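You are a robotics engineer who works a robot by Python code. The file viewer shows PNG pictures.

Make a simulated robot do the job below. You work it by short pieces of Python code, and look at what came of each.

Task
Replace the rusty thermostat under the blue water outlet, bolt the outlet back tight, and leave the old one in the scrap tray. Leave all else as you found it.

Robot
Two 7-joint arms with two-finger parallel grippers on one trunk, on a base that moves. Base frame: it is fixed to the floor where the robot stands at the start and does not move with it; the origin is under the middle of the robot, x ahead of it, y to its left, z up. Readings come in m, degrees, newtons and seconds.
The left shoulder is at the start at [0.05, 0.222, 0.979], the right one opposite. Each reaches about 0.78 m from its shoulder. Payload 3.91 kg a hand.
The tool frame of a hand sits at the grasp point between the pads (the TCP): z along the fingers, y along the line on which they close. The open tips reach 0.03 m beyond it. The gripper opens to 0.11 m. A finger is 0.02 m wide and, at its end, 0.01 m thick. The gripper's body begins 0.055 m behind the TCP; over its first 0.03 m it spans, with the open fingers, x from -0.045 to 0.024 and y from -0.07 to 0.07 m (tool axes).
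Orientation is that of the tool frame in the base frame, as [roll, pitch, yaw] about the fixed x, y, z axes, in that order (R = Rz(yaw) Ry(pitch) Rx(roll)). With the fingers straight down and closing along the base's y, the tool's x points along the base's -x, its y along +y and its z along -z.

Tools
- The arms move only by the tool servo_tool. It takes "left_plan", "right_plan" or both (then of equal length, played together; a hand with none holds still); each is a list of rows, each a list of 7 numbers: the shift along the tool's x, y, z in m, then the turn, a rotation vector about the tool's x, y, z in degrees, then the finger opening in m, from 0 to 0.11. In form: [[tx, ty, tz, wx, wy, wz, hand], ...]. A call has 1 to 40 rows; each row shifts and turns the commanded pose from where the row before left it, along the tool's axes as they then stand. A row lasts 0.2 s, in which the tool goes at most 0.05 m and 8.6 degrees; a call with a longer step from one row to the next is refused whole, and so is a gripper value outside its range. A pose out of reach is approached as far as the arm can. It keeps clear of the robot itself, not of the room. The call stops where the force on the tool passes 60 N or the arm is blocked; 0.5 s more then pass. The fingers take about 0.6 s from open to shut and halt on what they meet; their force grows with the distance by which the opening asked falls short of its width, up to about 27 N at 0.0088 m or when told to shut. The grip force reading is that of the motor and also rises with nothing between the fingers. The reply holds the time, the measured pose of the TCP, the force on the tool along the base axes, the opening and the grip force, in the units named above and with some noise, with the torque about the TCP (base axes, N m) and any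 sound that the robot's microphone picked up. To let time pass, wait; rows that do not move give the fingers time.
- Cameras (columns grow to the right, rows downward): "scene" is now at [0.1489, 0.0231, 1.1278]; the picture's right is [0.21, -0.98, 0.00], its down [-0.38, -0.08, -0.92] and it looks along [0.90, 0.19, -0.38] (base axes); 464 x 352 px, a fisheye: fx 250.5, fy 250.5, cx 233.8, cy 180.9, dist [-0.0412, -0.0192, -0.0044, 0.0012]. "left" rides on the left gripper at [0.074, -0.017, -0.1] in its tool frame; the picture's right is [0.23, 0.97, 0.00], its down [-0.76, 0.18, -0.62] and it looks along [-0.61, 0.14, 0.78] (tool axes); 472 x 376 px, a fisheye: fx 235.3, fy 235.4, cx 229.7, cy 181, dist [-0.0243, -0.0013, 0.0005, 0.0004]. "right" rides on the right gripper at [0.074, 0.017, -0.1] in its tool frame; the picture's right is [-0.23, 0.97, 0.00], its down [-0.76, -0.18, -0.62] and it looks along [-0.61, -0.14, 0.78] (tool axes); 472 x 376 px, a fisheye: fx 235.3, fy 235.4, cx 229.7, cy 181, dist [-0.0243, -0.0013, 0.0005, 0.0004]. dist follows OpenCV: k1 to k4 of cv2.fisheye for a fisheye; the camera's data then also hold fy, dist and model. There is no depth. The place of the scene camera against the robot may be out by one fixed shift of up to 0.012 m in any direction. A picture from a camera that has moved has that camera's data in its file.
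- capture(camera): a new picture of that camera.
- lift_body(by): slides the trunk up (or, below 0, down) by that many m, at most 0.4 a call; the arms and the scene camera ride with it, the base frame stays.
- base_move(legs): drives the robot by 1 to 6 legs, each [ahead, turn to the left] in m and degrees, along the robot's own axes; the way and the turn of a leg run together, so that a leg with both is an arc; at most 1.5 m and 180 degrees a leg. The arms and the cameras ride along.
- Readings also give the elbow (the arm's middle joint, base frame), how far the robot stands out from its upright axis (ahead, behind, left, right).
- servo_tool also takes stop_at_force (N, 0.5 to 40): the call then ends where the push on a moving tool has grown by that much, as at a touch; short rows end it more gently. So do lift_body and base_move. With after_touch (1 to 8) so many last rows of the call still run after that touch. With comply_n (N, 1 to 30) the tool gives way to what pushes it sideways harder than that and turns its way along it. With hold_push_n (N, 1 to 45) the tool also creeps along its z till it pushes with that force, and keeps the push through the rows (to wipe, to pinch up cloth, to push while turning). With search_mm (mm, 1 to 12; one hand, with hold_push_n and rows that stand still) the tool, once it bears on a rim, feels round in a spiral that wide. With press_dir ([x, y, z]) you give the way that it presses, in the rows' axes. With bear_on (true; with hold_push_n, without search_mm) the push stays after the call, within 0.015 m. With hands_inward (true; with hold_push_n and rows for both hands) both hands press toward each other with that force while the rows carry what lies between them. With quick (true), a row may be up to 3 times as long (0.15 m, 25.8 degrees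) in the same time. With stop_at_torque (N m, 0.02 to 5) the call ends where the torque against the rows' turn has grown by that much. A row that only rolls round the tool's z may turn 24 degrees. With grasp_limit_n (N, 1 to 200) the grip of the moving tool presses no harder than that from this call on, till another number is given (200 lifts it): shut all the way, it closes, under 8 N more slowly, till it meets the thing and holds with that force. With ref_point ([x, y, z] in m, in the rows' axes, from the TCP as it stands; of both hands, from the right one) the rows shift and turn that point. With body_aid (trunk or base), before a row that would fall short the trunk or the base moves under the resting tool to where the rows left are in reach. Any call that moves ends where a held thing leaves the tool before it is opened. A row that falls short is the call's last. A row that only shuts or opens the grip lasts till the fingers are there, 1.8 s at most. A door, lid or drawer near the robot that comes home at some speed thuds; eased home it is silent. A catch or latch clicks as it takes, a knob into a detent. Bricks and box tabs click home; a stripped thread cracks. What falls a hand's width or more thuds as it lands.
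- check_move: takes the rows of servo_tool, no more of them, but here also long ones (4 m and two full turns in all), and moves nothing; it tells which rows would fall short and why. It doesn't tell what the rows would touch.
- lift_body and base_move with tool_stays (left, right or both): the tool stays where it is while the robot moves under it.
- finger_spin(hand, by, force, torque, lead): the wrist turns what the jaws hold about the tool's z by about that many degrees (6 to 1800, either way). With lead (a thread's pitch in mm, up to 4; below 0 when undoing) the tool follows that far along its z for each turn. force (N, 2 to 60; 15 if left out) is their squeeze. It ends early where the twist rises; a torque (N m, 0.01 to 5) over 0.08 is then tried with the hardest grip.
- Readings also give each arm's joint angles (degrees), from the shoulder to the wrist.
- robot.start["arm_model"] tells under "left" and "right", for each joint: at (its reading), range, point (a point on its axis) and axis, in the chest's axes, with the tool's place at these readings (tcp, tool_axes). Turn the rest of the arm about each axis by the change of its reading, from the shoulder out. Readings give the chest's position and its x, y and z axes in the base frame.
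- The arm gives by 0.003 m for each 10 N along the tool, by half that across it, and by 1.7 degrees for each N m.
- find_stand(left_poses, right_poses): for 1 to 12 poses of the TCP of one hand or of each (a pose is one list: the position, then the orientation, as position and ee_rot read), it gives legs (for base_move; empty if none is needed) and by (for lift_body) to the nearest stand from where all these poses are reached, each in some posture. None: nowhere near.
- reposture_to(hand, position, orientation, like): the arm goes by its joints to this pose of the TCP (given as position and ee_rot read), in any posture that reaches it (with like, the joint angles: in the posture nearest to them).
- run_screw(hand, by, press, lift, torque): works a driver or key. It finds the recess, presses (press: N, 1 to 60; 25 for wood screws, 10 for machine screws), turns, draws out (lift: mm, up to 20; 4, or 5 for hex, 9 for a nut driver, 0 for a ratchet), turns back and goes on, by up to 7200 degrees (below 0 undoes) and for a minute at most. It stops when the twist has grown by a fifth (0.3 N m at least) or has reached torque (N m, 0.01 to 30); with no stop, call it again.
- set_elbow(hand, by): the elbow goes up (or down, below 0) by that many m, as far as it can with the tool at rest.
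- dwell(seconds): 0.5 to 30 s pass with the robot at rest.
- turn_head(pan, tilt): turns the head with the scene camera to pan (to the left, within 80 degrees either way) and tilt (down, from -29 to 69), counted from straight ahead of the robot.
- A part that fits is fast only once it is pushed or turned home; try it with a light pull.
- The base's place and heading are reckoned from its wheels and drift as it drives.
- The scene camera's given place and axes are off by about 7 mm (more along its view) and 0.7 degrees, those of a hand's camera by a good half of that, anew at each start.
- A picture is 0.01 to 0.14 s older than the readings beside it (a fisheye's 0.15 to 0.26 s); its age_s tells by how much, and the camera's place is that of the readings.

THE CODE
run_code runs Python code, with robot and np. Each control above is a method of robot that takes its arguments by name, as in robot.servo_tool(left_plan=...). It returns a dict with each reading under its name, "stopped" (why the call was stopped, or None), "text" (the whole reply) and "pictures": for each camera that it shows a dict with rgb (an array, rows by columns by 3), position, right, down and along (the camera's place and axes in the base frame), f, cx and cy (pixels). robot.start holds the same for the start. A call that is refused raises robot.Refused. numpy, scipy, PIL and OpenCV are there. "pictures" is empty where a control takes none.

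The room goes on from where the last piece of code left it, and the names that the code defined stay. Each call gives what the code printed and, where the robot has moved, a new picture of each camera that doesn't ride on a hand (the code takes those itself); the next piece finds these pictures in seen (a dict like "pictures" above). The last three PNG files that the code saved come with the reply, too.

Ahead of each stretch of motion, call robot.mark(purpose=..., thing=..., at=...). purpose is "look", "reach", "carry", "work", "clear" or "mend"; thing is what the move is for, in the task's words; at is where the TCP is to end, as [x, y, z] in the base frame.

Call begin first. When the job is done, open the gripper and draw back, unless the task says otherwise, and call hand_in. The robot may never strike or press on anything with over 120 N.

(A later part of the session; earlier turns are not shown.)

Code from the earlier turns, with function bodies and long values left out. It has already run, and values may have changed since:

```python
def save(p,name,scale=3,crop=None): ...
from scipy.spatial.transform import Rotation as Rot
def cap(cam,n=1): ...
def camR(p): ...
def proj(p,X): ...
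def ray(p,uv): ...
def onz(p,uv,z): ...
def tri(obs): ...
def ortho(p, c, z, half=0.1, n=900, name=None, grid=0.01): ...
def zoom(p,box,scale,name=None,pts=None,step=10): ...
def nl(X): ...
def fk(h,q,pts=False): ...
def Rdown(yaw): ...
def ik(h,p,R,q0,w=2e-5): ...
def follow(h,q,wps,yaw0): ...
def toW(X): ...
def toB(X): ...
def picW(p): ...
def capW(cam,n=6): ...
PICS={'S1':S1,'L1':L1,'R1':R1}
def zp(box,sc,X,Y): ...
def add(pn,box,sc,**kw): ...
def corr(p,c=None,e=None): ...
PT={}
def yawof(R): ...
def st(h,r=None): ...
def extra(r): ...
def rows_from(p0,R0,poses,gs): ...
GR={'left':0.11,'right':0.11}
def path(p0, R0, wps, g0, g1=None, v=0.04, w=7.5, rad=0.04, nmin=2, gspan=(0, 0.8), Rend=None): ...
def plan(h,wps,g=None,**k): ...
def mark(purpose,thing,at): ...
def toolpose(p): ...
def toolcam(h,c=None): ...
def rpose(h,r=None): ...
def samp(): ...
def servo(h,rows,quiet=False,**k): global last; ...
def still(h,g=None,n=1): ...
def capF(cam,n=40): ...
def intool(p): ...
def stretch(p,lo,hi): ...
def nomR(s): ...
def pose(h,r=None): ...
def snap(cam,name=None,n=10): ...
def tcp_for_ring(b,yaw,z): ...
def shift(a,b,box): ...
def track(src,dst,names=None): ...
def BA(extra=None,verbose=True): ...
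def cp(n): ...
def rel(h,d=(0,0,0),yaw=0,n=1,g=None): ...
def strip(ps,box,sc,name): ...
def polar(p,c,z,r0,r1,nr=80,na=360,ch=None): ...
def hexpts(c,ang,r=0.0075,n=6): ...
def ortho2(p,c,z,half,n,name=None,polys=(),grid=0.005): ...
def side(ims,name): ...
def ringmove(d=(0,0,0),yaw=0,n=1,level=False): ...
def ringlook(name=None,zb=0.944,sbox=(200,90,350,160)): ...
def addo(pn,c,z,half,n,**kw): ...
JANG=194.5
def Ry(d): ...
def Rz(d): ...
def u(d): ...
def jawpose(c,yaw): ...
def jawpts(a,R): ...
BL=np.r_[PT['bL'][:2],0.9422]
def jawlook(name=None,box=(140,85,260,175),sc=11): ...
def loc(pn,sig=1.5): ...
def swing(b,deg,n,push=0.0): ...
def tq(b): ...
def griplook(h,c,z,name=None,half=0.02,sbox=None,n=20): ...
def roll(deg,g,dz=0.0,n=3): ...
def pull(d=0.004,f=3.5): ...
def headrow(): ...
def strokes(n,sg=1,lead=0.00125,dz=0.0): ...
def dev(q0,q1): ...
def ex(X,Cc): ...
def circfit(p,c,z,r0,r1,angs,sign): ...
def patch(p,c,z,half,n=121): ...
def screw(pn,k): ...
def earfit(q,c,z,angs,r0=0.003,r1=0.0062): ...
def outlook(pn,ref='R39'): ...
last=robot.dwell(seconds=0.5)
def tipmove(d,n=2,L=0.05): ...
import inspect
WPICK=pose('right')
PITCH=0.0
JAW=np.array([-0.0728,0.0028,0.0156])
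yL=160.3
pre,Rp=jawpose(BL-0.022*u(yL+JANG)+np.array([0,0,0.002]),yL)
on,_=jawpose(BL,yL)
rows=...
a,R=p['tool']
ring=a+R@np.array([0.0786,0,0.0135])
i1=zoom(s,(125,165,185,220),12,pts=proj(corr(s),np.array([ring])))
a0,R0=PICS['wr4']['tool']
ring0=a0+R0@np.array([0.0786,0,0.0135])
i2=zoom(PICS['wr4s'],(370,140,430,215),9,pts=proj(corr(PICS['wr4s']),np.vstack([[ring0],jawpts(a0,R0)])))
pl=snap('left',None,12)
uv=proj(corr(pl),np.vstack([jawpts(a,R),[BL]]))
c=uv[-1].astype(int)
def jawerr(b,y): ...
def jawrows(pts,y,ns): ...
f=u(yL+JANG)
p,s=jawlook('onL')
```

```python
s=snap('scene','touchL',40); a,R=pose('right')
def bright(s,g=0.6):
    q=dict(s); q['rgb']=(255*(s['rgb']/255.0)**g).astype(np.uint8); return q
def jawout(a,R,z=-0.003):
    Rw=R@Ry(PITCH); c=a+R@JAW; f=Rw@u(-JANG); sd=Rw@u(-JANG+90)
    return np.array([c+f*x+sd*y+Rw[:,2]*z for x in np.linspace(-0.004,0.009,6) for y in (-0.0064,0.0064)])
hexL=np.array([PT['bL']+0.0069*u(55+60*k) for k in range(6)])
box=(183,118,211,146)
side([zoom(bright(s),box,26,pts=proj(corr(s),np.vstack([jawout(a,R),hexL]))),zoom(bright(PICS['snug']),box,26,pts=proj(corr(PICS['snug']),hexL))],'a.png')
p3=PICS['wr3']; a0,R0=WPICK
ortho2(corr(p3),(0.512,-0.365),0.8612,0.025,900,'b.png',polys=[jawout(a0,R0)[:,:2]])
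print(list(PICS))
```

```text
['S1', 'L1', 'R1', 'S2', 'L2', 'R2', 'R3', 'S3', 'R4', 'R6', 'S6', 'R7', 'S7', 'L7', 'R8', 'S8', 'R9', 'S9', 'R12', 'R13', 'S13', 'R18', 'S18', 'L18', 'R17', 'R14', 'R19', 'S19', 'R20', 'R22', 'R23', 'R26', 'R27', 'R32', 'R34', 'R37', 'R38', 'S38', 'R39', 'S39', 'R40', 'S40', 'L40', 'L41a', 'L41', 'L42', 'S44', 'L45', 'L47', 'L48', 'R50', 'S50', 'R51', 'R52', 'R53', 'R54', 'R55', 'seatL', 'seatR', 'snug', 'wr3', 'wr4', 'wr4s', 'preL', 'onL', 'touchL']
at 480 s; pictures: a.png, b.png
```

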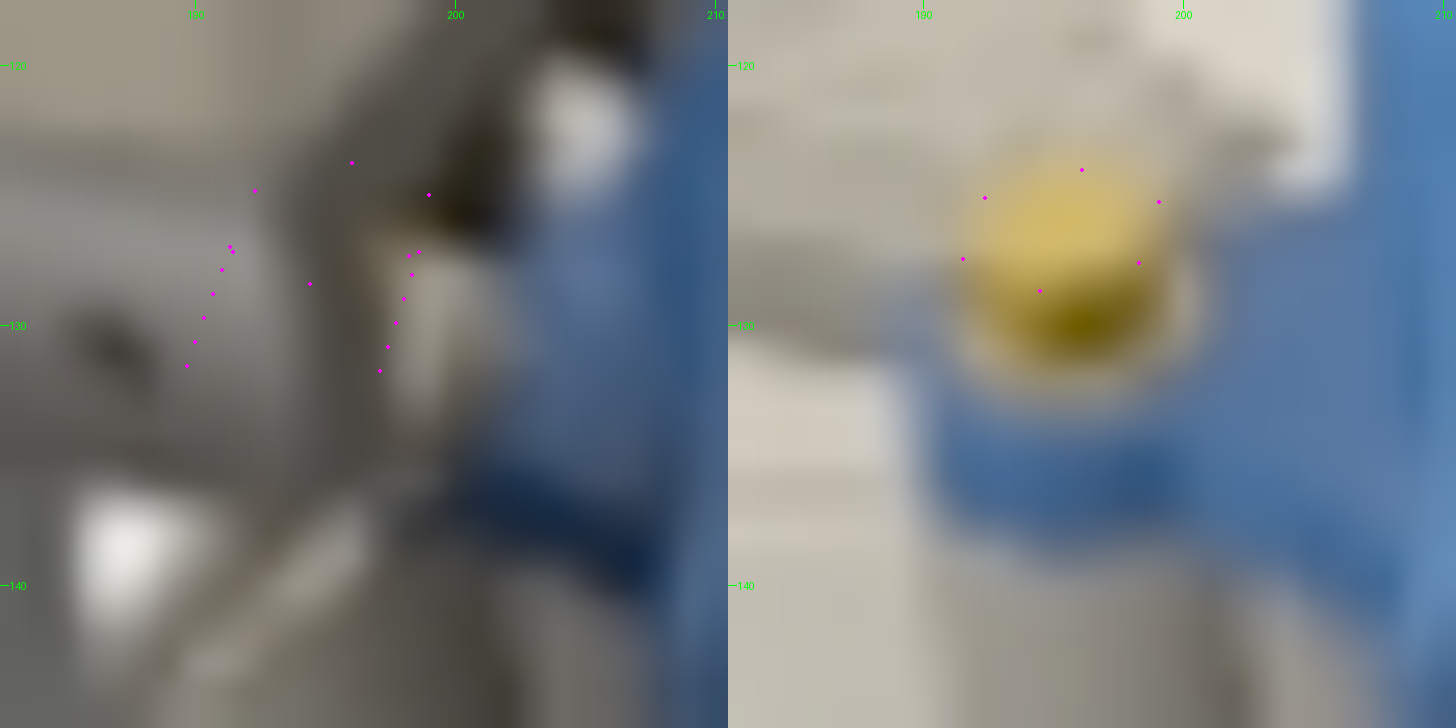

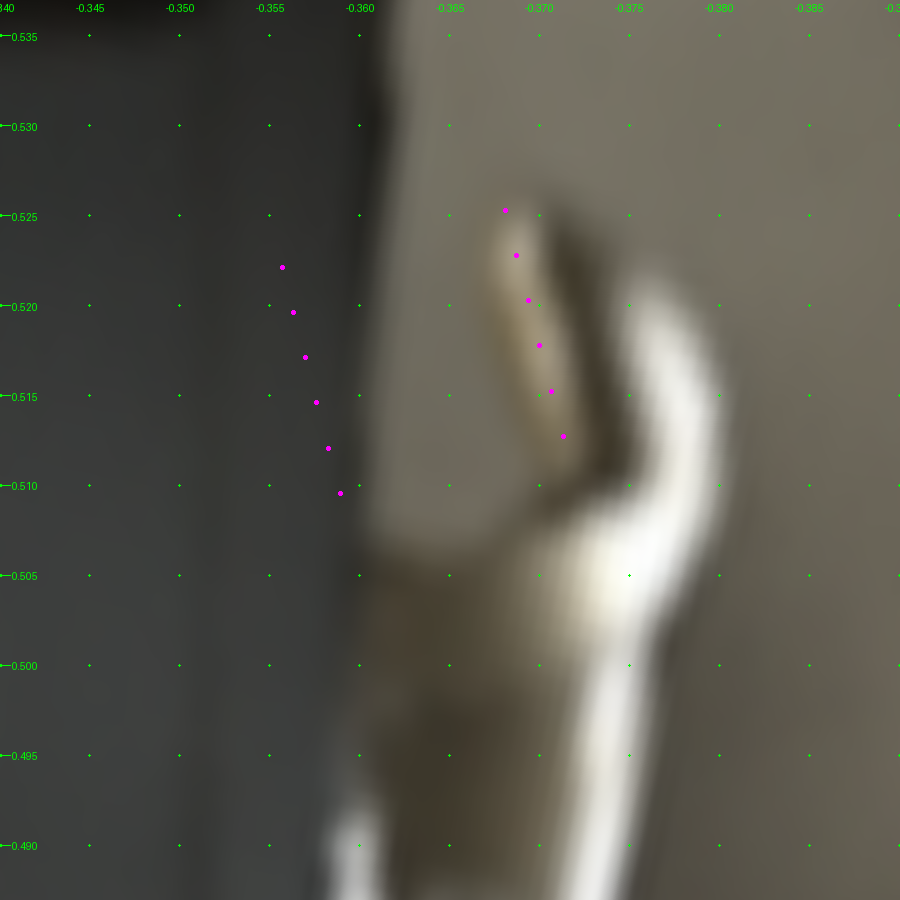

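```python
sd=u(yL+JANG+90)
r=servo('right',jawrows([BL-0.0135*f+0.0005*sd,BL+0.003*f+0.0005*sd],yL,[2,12]),stop_at_force=5)
jawerr(BL,yL)
p,s=jawlook('onL')
```

```text
right p [0.403  0.0909 0.9575] yaw 159.9 z [-0.002  0.001 -1.   ] F [-0.1 -0.5 -0.9] T [ 0.05 -0.05 -0.03] open 0.013 g 24.8 q [ 99.  -2. -92.  80. -81.  90. -78.] stop stopped in row 10 (right hand): the force on the tool changed by as much as was asked; the commanded pose now lies on the row's line, as far along as the tool got
   > right joints allow a turn about the tool's z of: [270.0, -90.0]
   > stopped in row 10 (right hand): the force on the tool changed by as much as was asked; the commanded pose now lies on the row's line, as far along as the tool got
jaw along -6.7 side -0.1 up -0.4 mm, yaw 159.9
jaw [0.4723 0.0685 0.9418] yaw 159.9
at 483 s; pictures: scene, a.png
```

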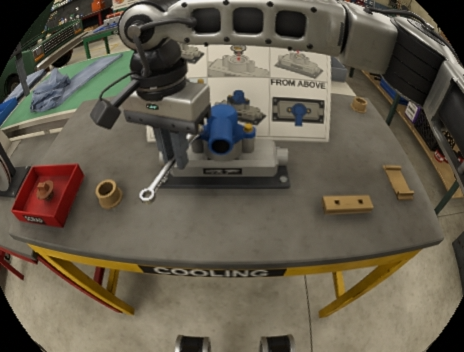

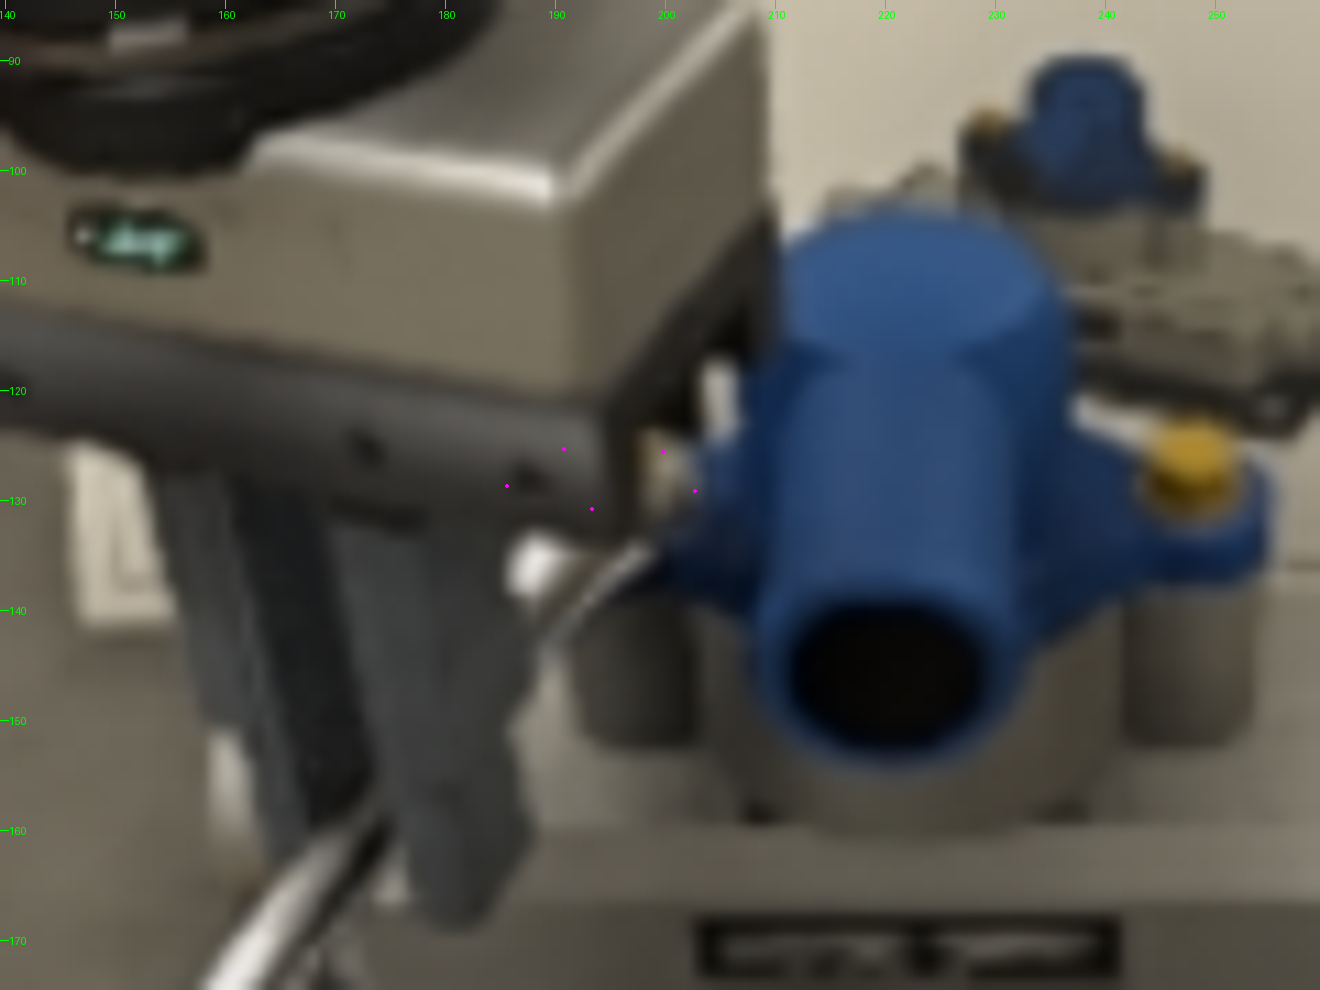

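```python
from scipy.ndimage import map_coordinates
def edgefit(p,c,z,normals,chan=lambda v:v[0]-v[2]):
    p=corr(p); out=[]
    for nd in normals:
        ts=np.linspace(-0.002,0.002,9); rs=np.linspace(0.0035,0.0095,61); e=[]
        for t in ts:
            P=np.array([[c[0],c[1],z]])+rs[:,None]*u(nd)+t*u(nd+90); uv=proj(p,P)
            v=chan([map_coordinates(p['rgb'][...,k].astype(float),[uv[:,1],uv[:,0]],order=3) for k in range(3)])
            g=np.maximum(-np.gradient(v),0)**2; e.append((g*rs).sum()/g.sum())
        k,b=np.polyfit(ts,e,1); ang=nd-np.degrees(np.arctan(k)); out.append((round((ang+30)%60,1),round(b*1e3,2)))
    return out
print('L',edgefit(PICS['seatL'],(0.4783,0.0667),0.944,[205,265,325]),edgefit(PICS['seatL'],(0.4783,0.0667),0.944,[85,145,205,265,325],chan=lambda v:v[0]+v[1]))
print('R',edgefit(PICS['seatR'],(0.4785,-0.0225),0.944,[24,84,144,204,264,324],chan=lambda v:v[0]+v[1]))
s=snap('scene',None,30); a,R=pose('right'); ring=a+R@np.array([0.0786,0,0.0135])
side([zoom(bright(s),box,26,pts=proj(corr(s),np.vstack([jawout(a,R),hexL]))),zoom(s,(125,165,185,220),12,pts=proj(corr(s),np.array([ring])))],'a.png')
side([zoom(PICS['preL'],(160,0,260,80),7),zoom(p,(160,0,260,80),7)],'c.png')
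```

```text
L [(np.float64(59.2), np.float64(6.22)), (np.float64(53.6), np.float64(6.1)), (np.float64(53.4), np.float64(6.27))] [(np.float64(55.2), np.float64(6.93)), (np.float64(30.5), np.float64(7.36)), (np.float64(54.1), np.float64(6.13)), (np.float64(52.1), np.float64(6.18)), (np.float64(53.7), np.float64(6.3))]
R [(np.float64(43.1), np.float64(7.25)), (np.float64(54.6), np.float64(6.39)), (np.float64(49.1), np.float64(6.07)), (np.float64(8.4), np.float64(6.6)), (np.float64(54.8), np.float64(6.08)), (np.float64(52.4), np.float64(6.18))]
at 483 s; pictures: a.png, c.png
```

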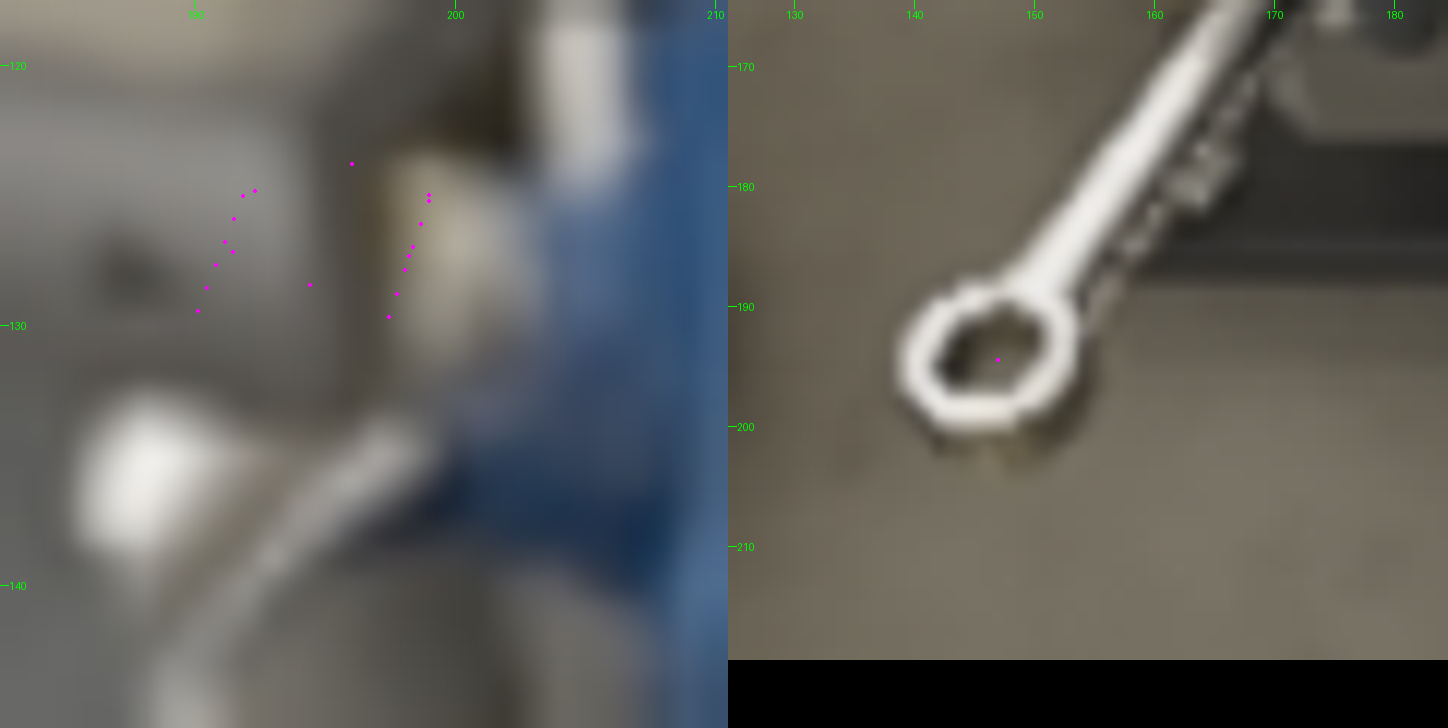

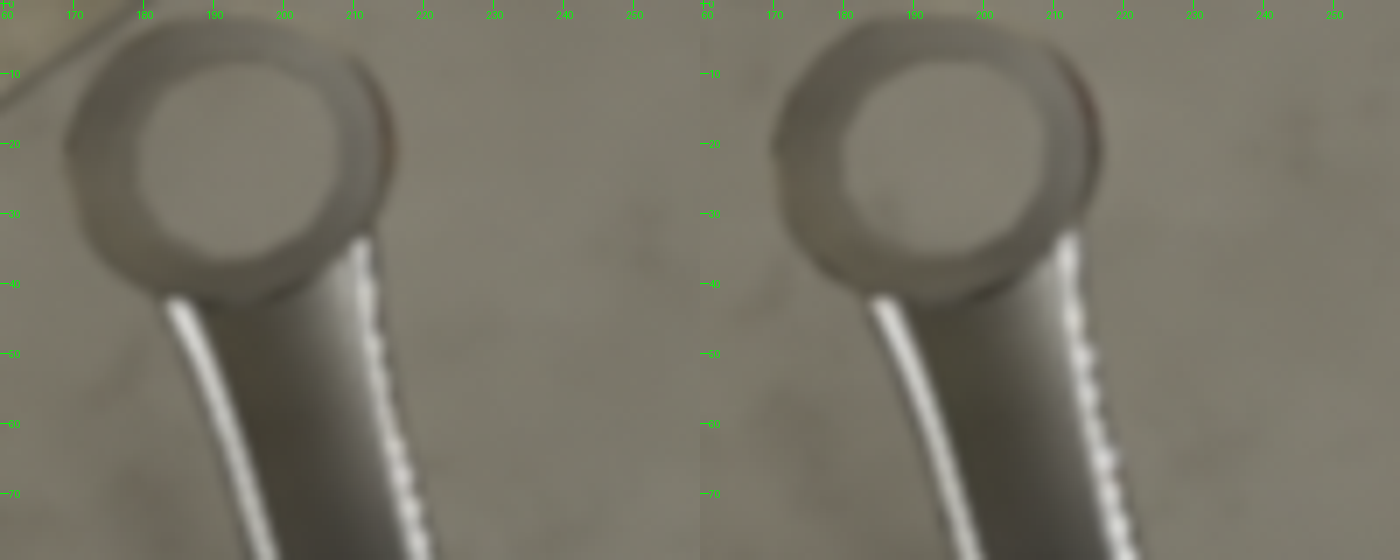

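```python
yL=158.3; f=u(yL+JANG); sd=u(yL+JANG+90)
r=servo('right',jawrows([BL-0.0062*f-0.0003*sd,BL+0.003*f-0.0003*sd],yL,[2,8]),stop_at_force=7)
jawerr(BL,yL)
p,s=jawlook('onL'); a,R=pose('right'); ring=a+R@np.array([0.0786,0,0.0135])
side([zoom(bright(s),box,26,pts=proj(corr(s),np.vstack([jawout(a,R),hexL]))),zoom(s,(125,165,185,220),12,pts=proj(corr(s),np.array([ring])))],'b.png')
```

```text
right p [0.4103 0.0921 0.9589] yaw 158.6 z [-0.004 -0.008 -1.   ] F [-3.9 -0.7 -0.9] T [-0.05  0.02 -0.2 ] open 0.013 g 24.6 q [ 99.  -3. -92.  77. -81.  90. -79.] stop None
   > right joints allow a turn about the tool's z of: [270.0, -90.0]
jaw along 0.0 side 0.1 up 1.0 mm, yaw 158.6
jaw [0.4791 0.068  0.9432] yaw 158.6
at 485 s; pictures: scene, a.png, b.png
```

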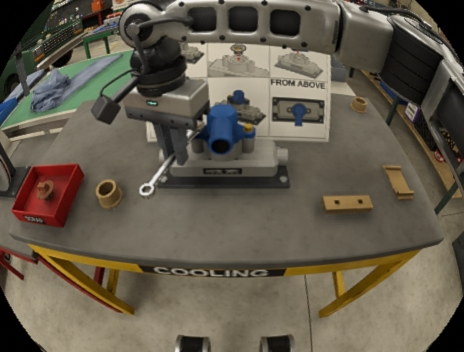

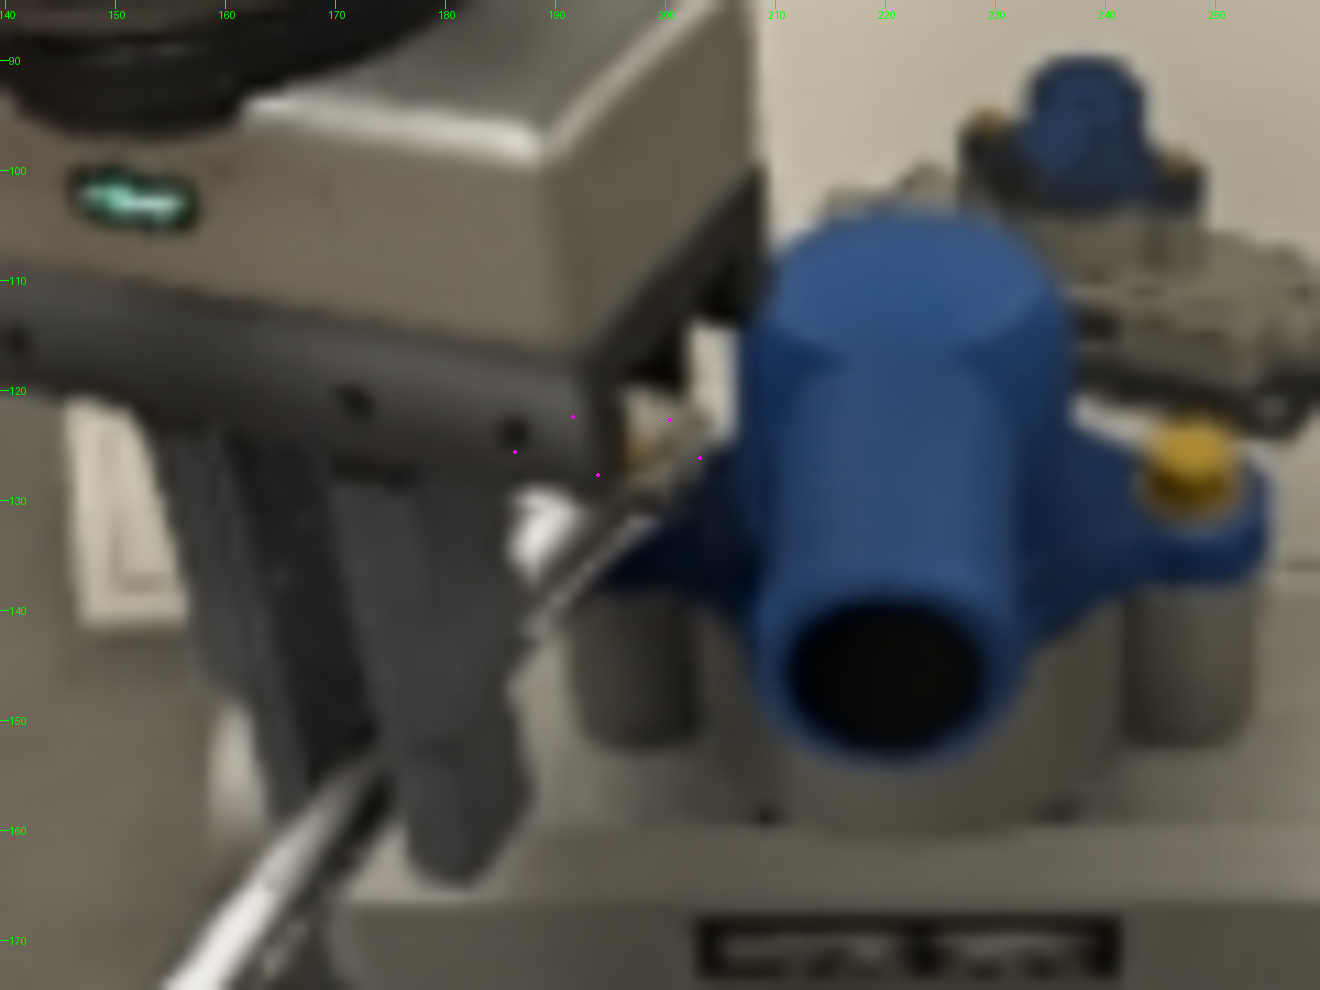

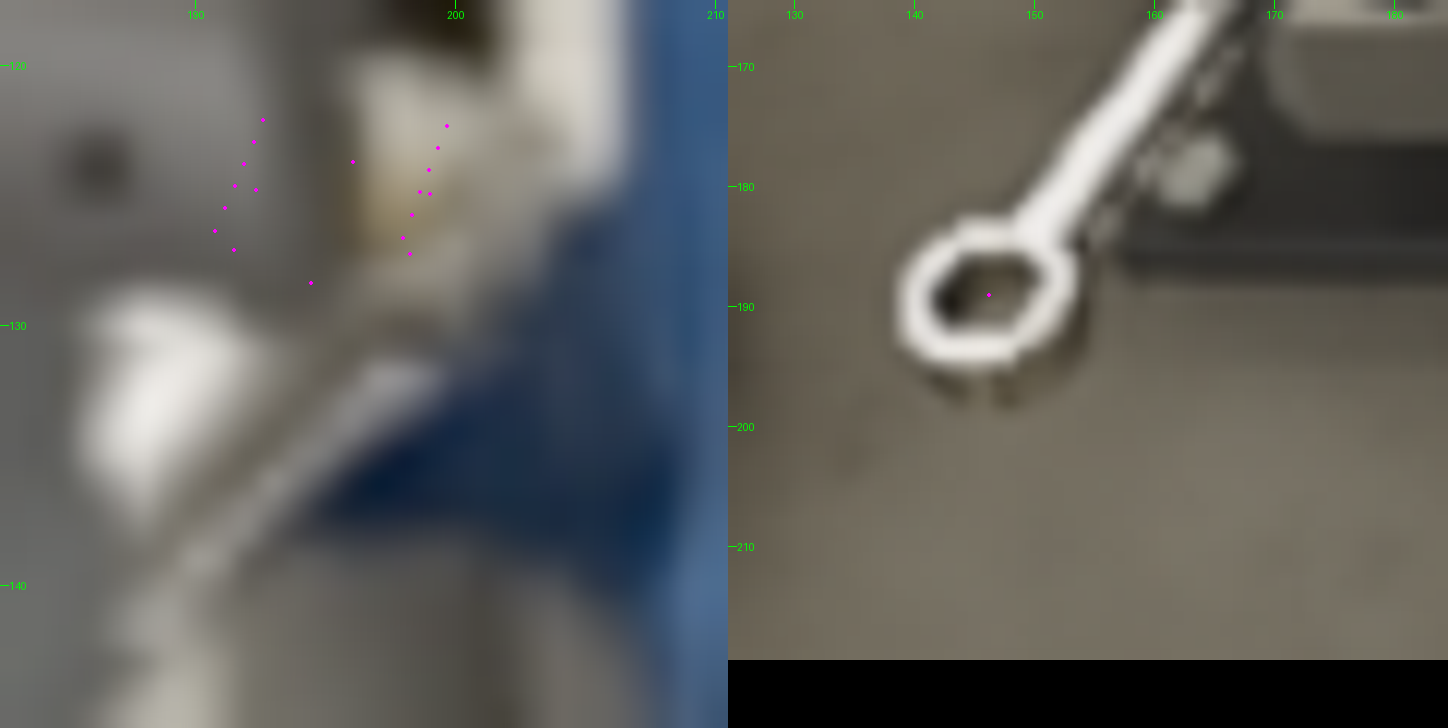

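```python
def swing2(b,deg,n,push=0.0,dz=0.0,lag=0.0):
    a,R=pose('right'); out=[]
    for t in np.arange(1,n+1)/n:
        Q=Rz(deg*t); out.append((b+Q@(a-b+push*t*u(yawof(R)+JANG))+np.array([0,0,dz*t]),Rz((deg-lag)*t)@R))
    return rows_from(a,R,out,[GR['right']]*n)
def sounds(r): return [l for l in r['text'].split('\n') if not l.startswith(('clock','left_','right_','trunk travel','robot x','stands out','chest ','head pan','right joints'))]
def rep(b):
    st('right'); t=tq(b); jawerr(b,yawof(pose('right')[1])); print(sounds(last)); return t
mark('work','left bolt',jawpose(BL,130)[0])
for i in range(3):
    r=servo('right',swing2(BL,-4,4,dz=-0.001 if i==0 else 0)+still('right',0.0,3),stop_at_force=8,quiet=True); t=rep(BL)
    if r['stopped'] or t>0.6: break
p,s=jawlook()
```

```text
right p [0.4119 0.0967 0.9577] yaw 154.6 z [-0.003 -0.001 -1.   ] F [-6.8 -1.3  1.2] T [-0.04  0.03 -0.22] open 0.013 g 24.1 q [ 99.  -4. -92.  76. -81.  90. -75.] stop None
bolt torque 0.07 F along jaw -6.7 yaw 154.6
jaw along -0.2 side -0.0 up -0.3 mm, yaw 154.6
[]
right p [0.415  0.1012 0.9574] yaw 150.6 z [-0.001 -0.006 -1.   ] F [-6.9 -2.2 -0.6] T [ 0.05  0.11 -0.19] open 0.013 g 24.4 q [ 99.  -5. -92.  74. -81.  90. -72.] stop None
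bolt torque 0.15 F along jaw -5.3 yaw 150.6
jaw along 0.7 side 0.1 up -0.3 mm, yaw 150.6
[]
right p [0.417  0.1062 0.9573] yaw 146.6 z [-0.01  -0.006 -1.   ] F [-6.6 -4.3 -1.1] T [-0.04  0.06 -0.24] open 0.013 g 24.5 q [ 99.  -6. -92.  72. -80.  90. -69.] stop None
bolt torque 0.25 F along jaw -4.8 yaw 146.6
jaw along 0.0 side 0.4 up -0.9 mm, yaw 146.6
[]
jaw [0.4792 0.0683 0.9413] yaw 146.6
at 490 s; pictures: scene, a.png
```

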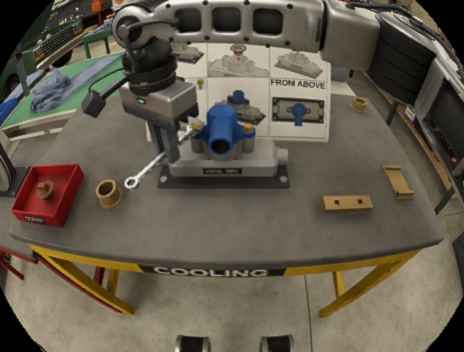

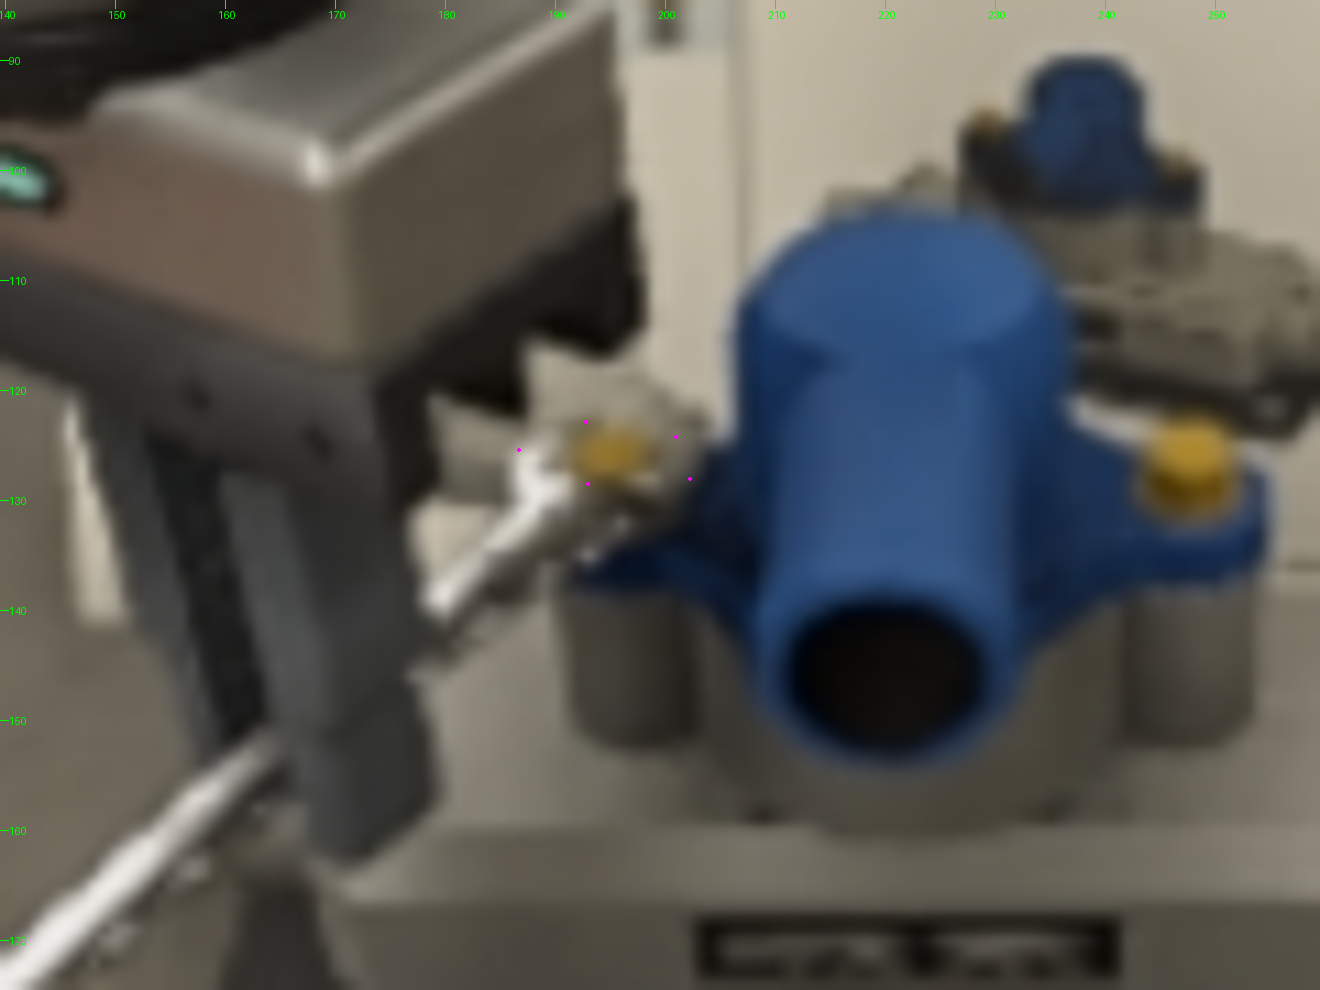

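```python
for i in range(3):
    r=servo('right',swing2(BL,-7,5)+still('right',0.0,3),stop_at_force=8,quiet=True); t=rep(BL)
    if r['stopped'] or t>0.8 or sounds(r): break
p,s=jawlook()
```

```text
right p [0.4218 0.1135 0.9573] yaw 139.8 z [-0.009 -0.008 -1.   ] F [-8.1 -2.4  0.2] T [-0.01  0.13 -0.2 ] open 0.013 g 24.3 q [ 99.  -8. -93.  69. -80.  90. -63.] stop None
bolt torque 0.33 F along jaw -6.0 yaw 139.8
jaw along -0.2 side 0.5 up -0.6 mm, yaw 139.8
[]
right p [0.4277 0.1196 0.9567] yaw 132.9 z [-0.005 -0.001 -1.   ] F [-7.9 -2.5  0.1] T [-0.16  0.1  -0.19] open 0.013 g 24.0 q [ 99. -10. -93.  66. -80.  90. -58.] stop None
bolt torque 0.36 F along jaw -4.7 yaw 132.9
jaw along -0.0 side 0.3 up -1.3 mm, yaw 132.9
[]
right p [0.4343 0.1252 0.9574] yaw 125.8 z [-0.013 -0.005 -1.   ] F [-7.7 -3.  -1.5] T [ 0.03  0.17 -0.11] open 0.013 g 24.4 q [ 99. -12. -93.  62. -80.  90. -53.] stop None
bolt torque 0.53 F along jaw -3.6 yaw 125.8
jaw along 0.1 side -0.3 up -0.6 mm, yaw 125.8
[]
jaw [0.4789 0.0677 0.9416] yaw 125.8
at 495 s; pictures: scene, a.png
```

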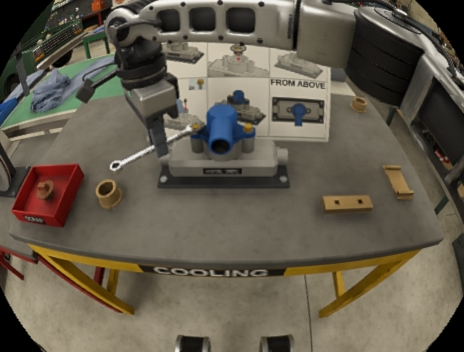

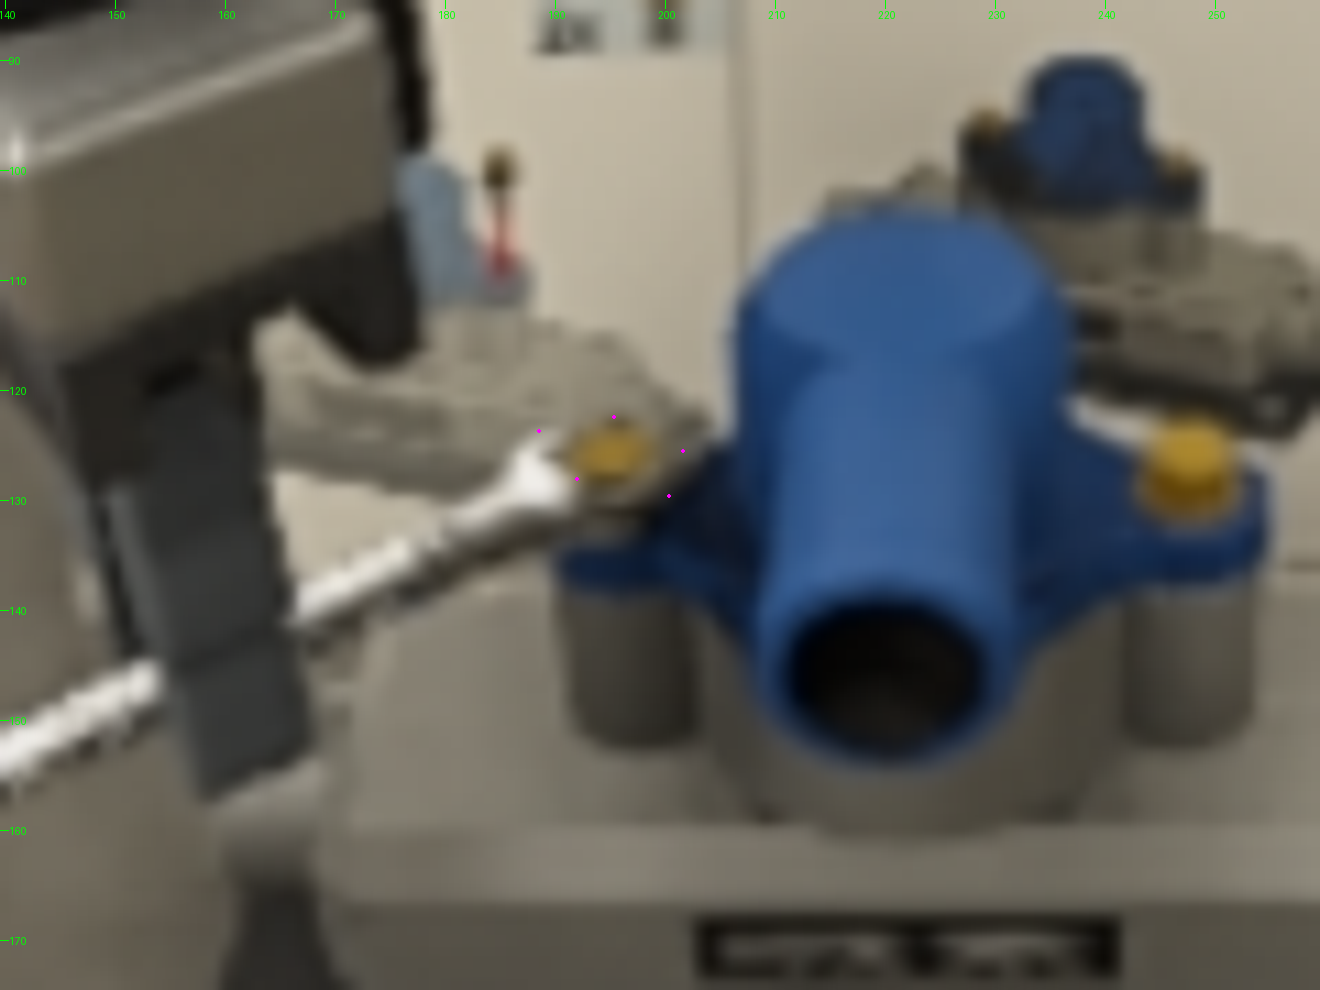

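```python
mark('work','left bolt',jawpose(BL,102)[0])
for i in range(3):
    r=servo('right',swing2(BL,-8,5)+still('right',0.0,3),stop_at_force=8,quiet=True); t=rep(BL)
    if r['stopped'] or t>1.2 or sounds(r): break
p,s=jawlook()
zoom(PICS['wr4s'],(140,5,340,150),7,'b.png')
```

```text
right p [0.4428 0.1306 0.9571] yaw 118.0 z [-0.015 -0.005 -1.   ] F [-8.3 -5.7 -2.4] T [-0.03  0.21 -0.04] open 0.013 g 23.9 q [ 99. -14. -94.  57. -79.  91. -48.] stop None
bolt torque 0.70 F along jaw -2.2 yaw 118.0
jaw along 0.4 side -0.1 up -0.9 mm, yaw 118.0
[]
right p [0.4511 0.1344 0.9582] yaw 110.0 z [-0.015  0.    -1.   ] F [-9.  -4.7  0.9] T [-0.13  0.21  0.04] open 0.013 g 24.6 q [ 98. -15. -94.  53. -79.  91. -42.] stop None
bolt torque 0.81 F along jaw -2.2 yaw 110.0
jaw along 0.4 side -1.0 up -0.0 mm, yaw 110.0
[]
right p [0.4598 0.1377 0.958 ] yaw 102.4 z [-0.016  0.002 -1.   ] F [-9.8 -5.5 -0.1] T [-0.13  0.12  0.12] open 0.013 g 24.5 q [ 98. -17. -94.  48. -79.  91. -37.] stop None
bolt torque 0.96 F along jaw 0.7 yaw 102.4
jaw along 0.2 side -1.2 up -0.3 mm, yaw 102.4
[]
jaw [0.478  0.0672 0.9419] yaw 102.4
at 501 s; pictures: scene, a.png, b.png
```

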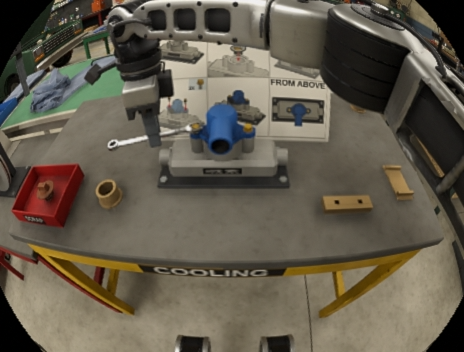

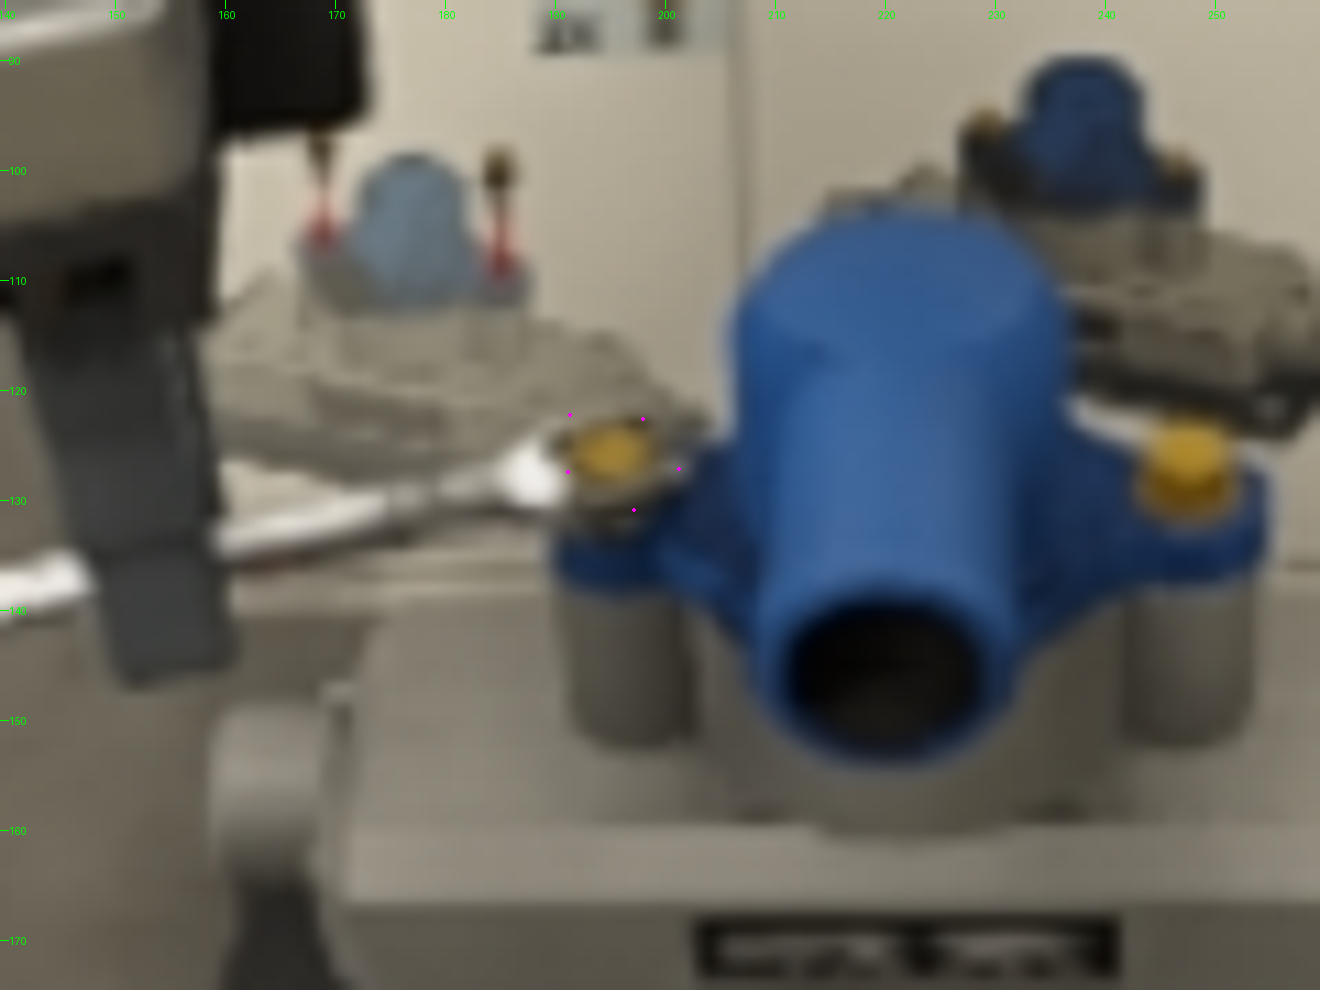

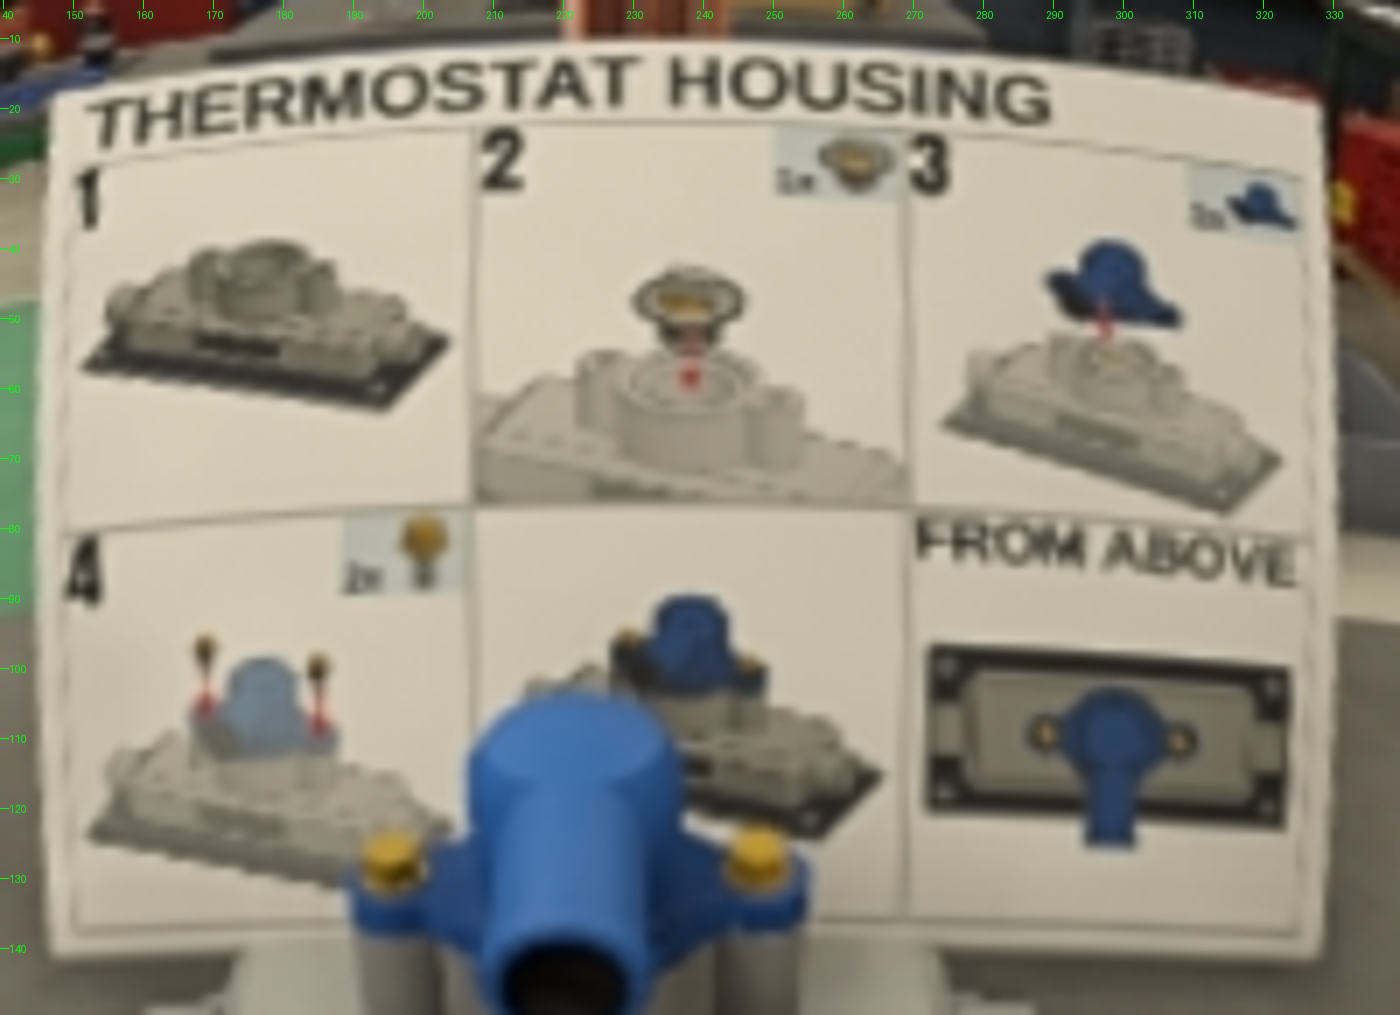

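```python
for d in (-15,-25,-38):
    print(d, robot.check_move(right_plan=swing2(BL,d,8))['text'][:600])
print(last['text'])
print(toW(np.array(last['right_elbow'])) if 'right_elbow' in last else list(last))
```

```text
-15 every row is in reach
-25 every row is in reach
-38 right hand would fall short: row 7 (row 7: joint 2 at its end (1 is at the shoulder); short by 0.007 m and 4.0 degrees; no clear posture reaches the last pose from here; it does with the base 0.1 m ahead and 0.0 to the left; it does with the tool turned by [15.0, -2.0, 0.0] degrees about the base axes; with body_aid the robot looks for a place from which the rows are in reach)
clock: 500.5
left_position: [0.5265, 0.4185, 1.1186]
left_ee_rot: [-179.8, 0.3, -109.6]
left_contact_force: [-1.5, 0.2, 0.7]
left_mean force: [-0.02, -0.05, 0.03]
left_wrist_torque: [-0.05, 0.01, 0.01]
left_opening: 0.0783
left_gripper_force: 0.1
left_joint angles: [128.0, 68.3, -97.5, 97.3, -71.8, 115.4, -97.9]
left_elbow: [0.2717, 0.4537, 1.1792]
right_position: [0.6835, 0.2284, 0.958]
right_ee_rot: [-179.1, -0.3, 123.0]
right_contact_force: [-7.3, -8.6, -0.1]
right_mean force: [-7.58, -9.28, 0.23]
right_wrist_torque: [-0.16, 0.07, 0.12]
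right_opening: 0.013
right_gripper_force: 24.5
right_joint angles: [98.3, -17.1, -94.1, 48.3, -78.8, 90.8, -37.3]
right_elbow: [0.6477, -0.0541, 1.1384]
right joints allow a turn about the tool's z of: [210.0, -130.0]
trunk travel left (down, up): [-0.344, 0.138]
robot x, y, heading: [0.3005, -0.0583, 20.6]
stands out: [0.522, 0.293, 0.553, 0.293]
chest position: [0.2984, -0.061, 1.103]
chest axes: [[0.9368, 0.35, 0.0011], [-0.35, 0.9368, 0.0006], [-0.0008, -0.0009, 1.0]]
head pan, tilt: [0.0, 47.9]
[ 0.3276 -0.1161  1.1384]
at 501 s; pictures: scene
```

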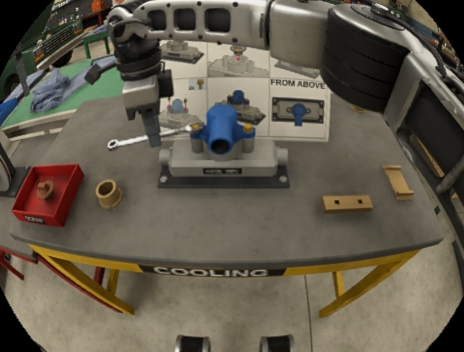

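```python
mark('work','left bolt',jawpose(BL,89)[0])
for i in range(2):
    r=servo('right',swing2(BL,-7,5,push=0.0003)+still('right',0.0,3),stop_at_force=8,quiet=True); t=rep(BL)
    if r['stopped'] or t>1.2 or sounds(r): break
yLend=yawof(pose('right')[1])
if not sounds(r):
    r=servo('right',swing2(BL,4,3)+still('right',0.0,3),quiet=True); t=rep(BL)
p,s=jawlook()
```

```text
right p [0.469  0.1399 0.9568] yaw 95.5 z [-0.017  0.    -1.   ] F [-11.1  -5.6   0.4] T [-0.19  0.25  0.22] open 0.013 g 25.0 q [ 98. -19. -94.  43. -79.  91. -33.] stop None
bolt torque 1.17 F along jaw 1.8 yaw 95.5
jaw along -0.0 side -0.6 up -1.2 mm, yaw 95.5
[]
right p [0.4769 0.1408 0.9566] yaw 89.0 z [-0.019  0.001 -1.   ] F [-13.7  -6.3   0.1] T [-0.08  0.27  0.33] open 0.0131 g 25.4 q [ 98. -21. -95.  39. -78.  92. -30.] stop None
bolt torque 1.31 F along jaw 1.8 yaw 89.0
jaw along -0.3 side -0.9 up -1.3 mm, yaw 89.0
[]
right p [0.4764 0.1403 0.9568] yaw 91.1 z [-0.013  0.004 -1.   ] F [-5.8 -1.2 -0.9] T [-0.06  0.12 -0.29] open 0.0124 g 23.9 q [ 98. -20. -95.  40. -79.  91. -31.] stop None
bolt torque 0.11 F along jaw -0.4 yaw 91.1
jaw along 0.6 side 1.2 up -1.3 mm, yaw 91.1
[]
jaw [0.4804 0.0677 0.9409] yaw 91.1
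at 505 s; pictures: scene, a.png
```

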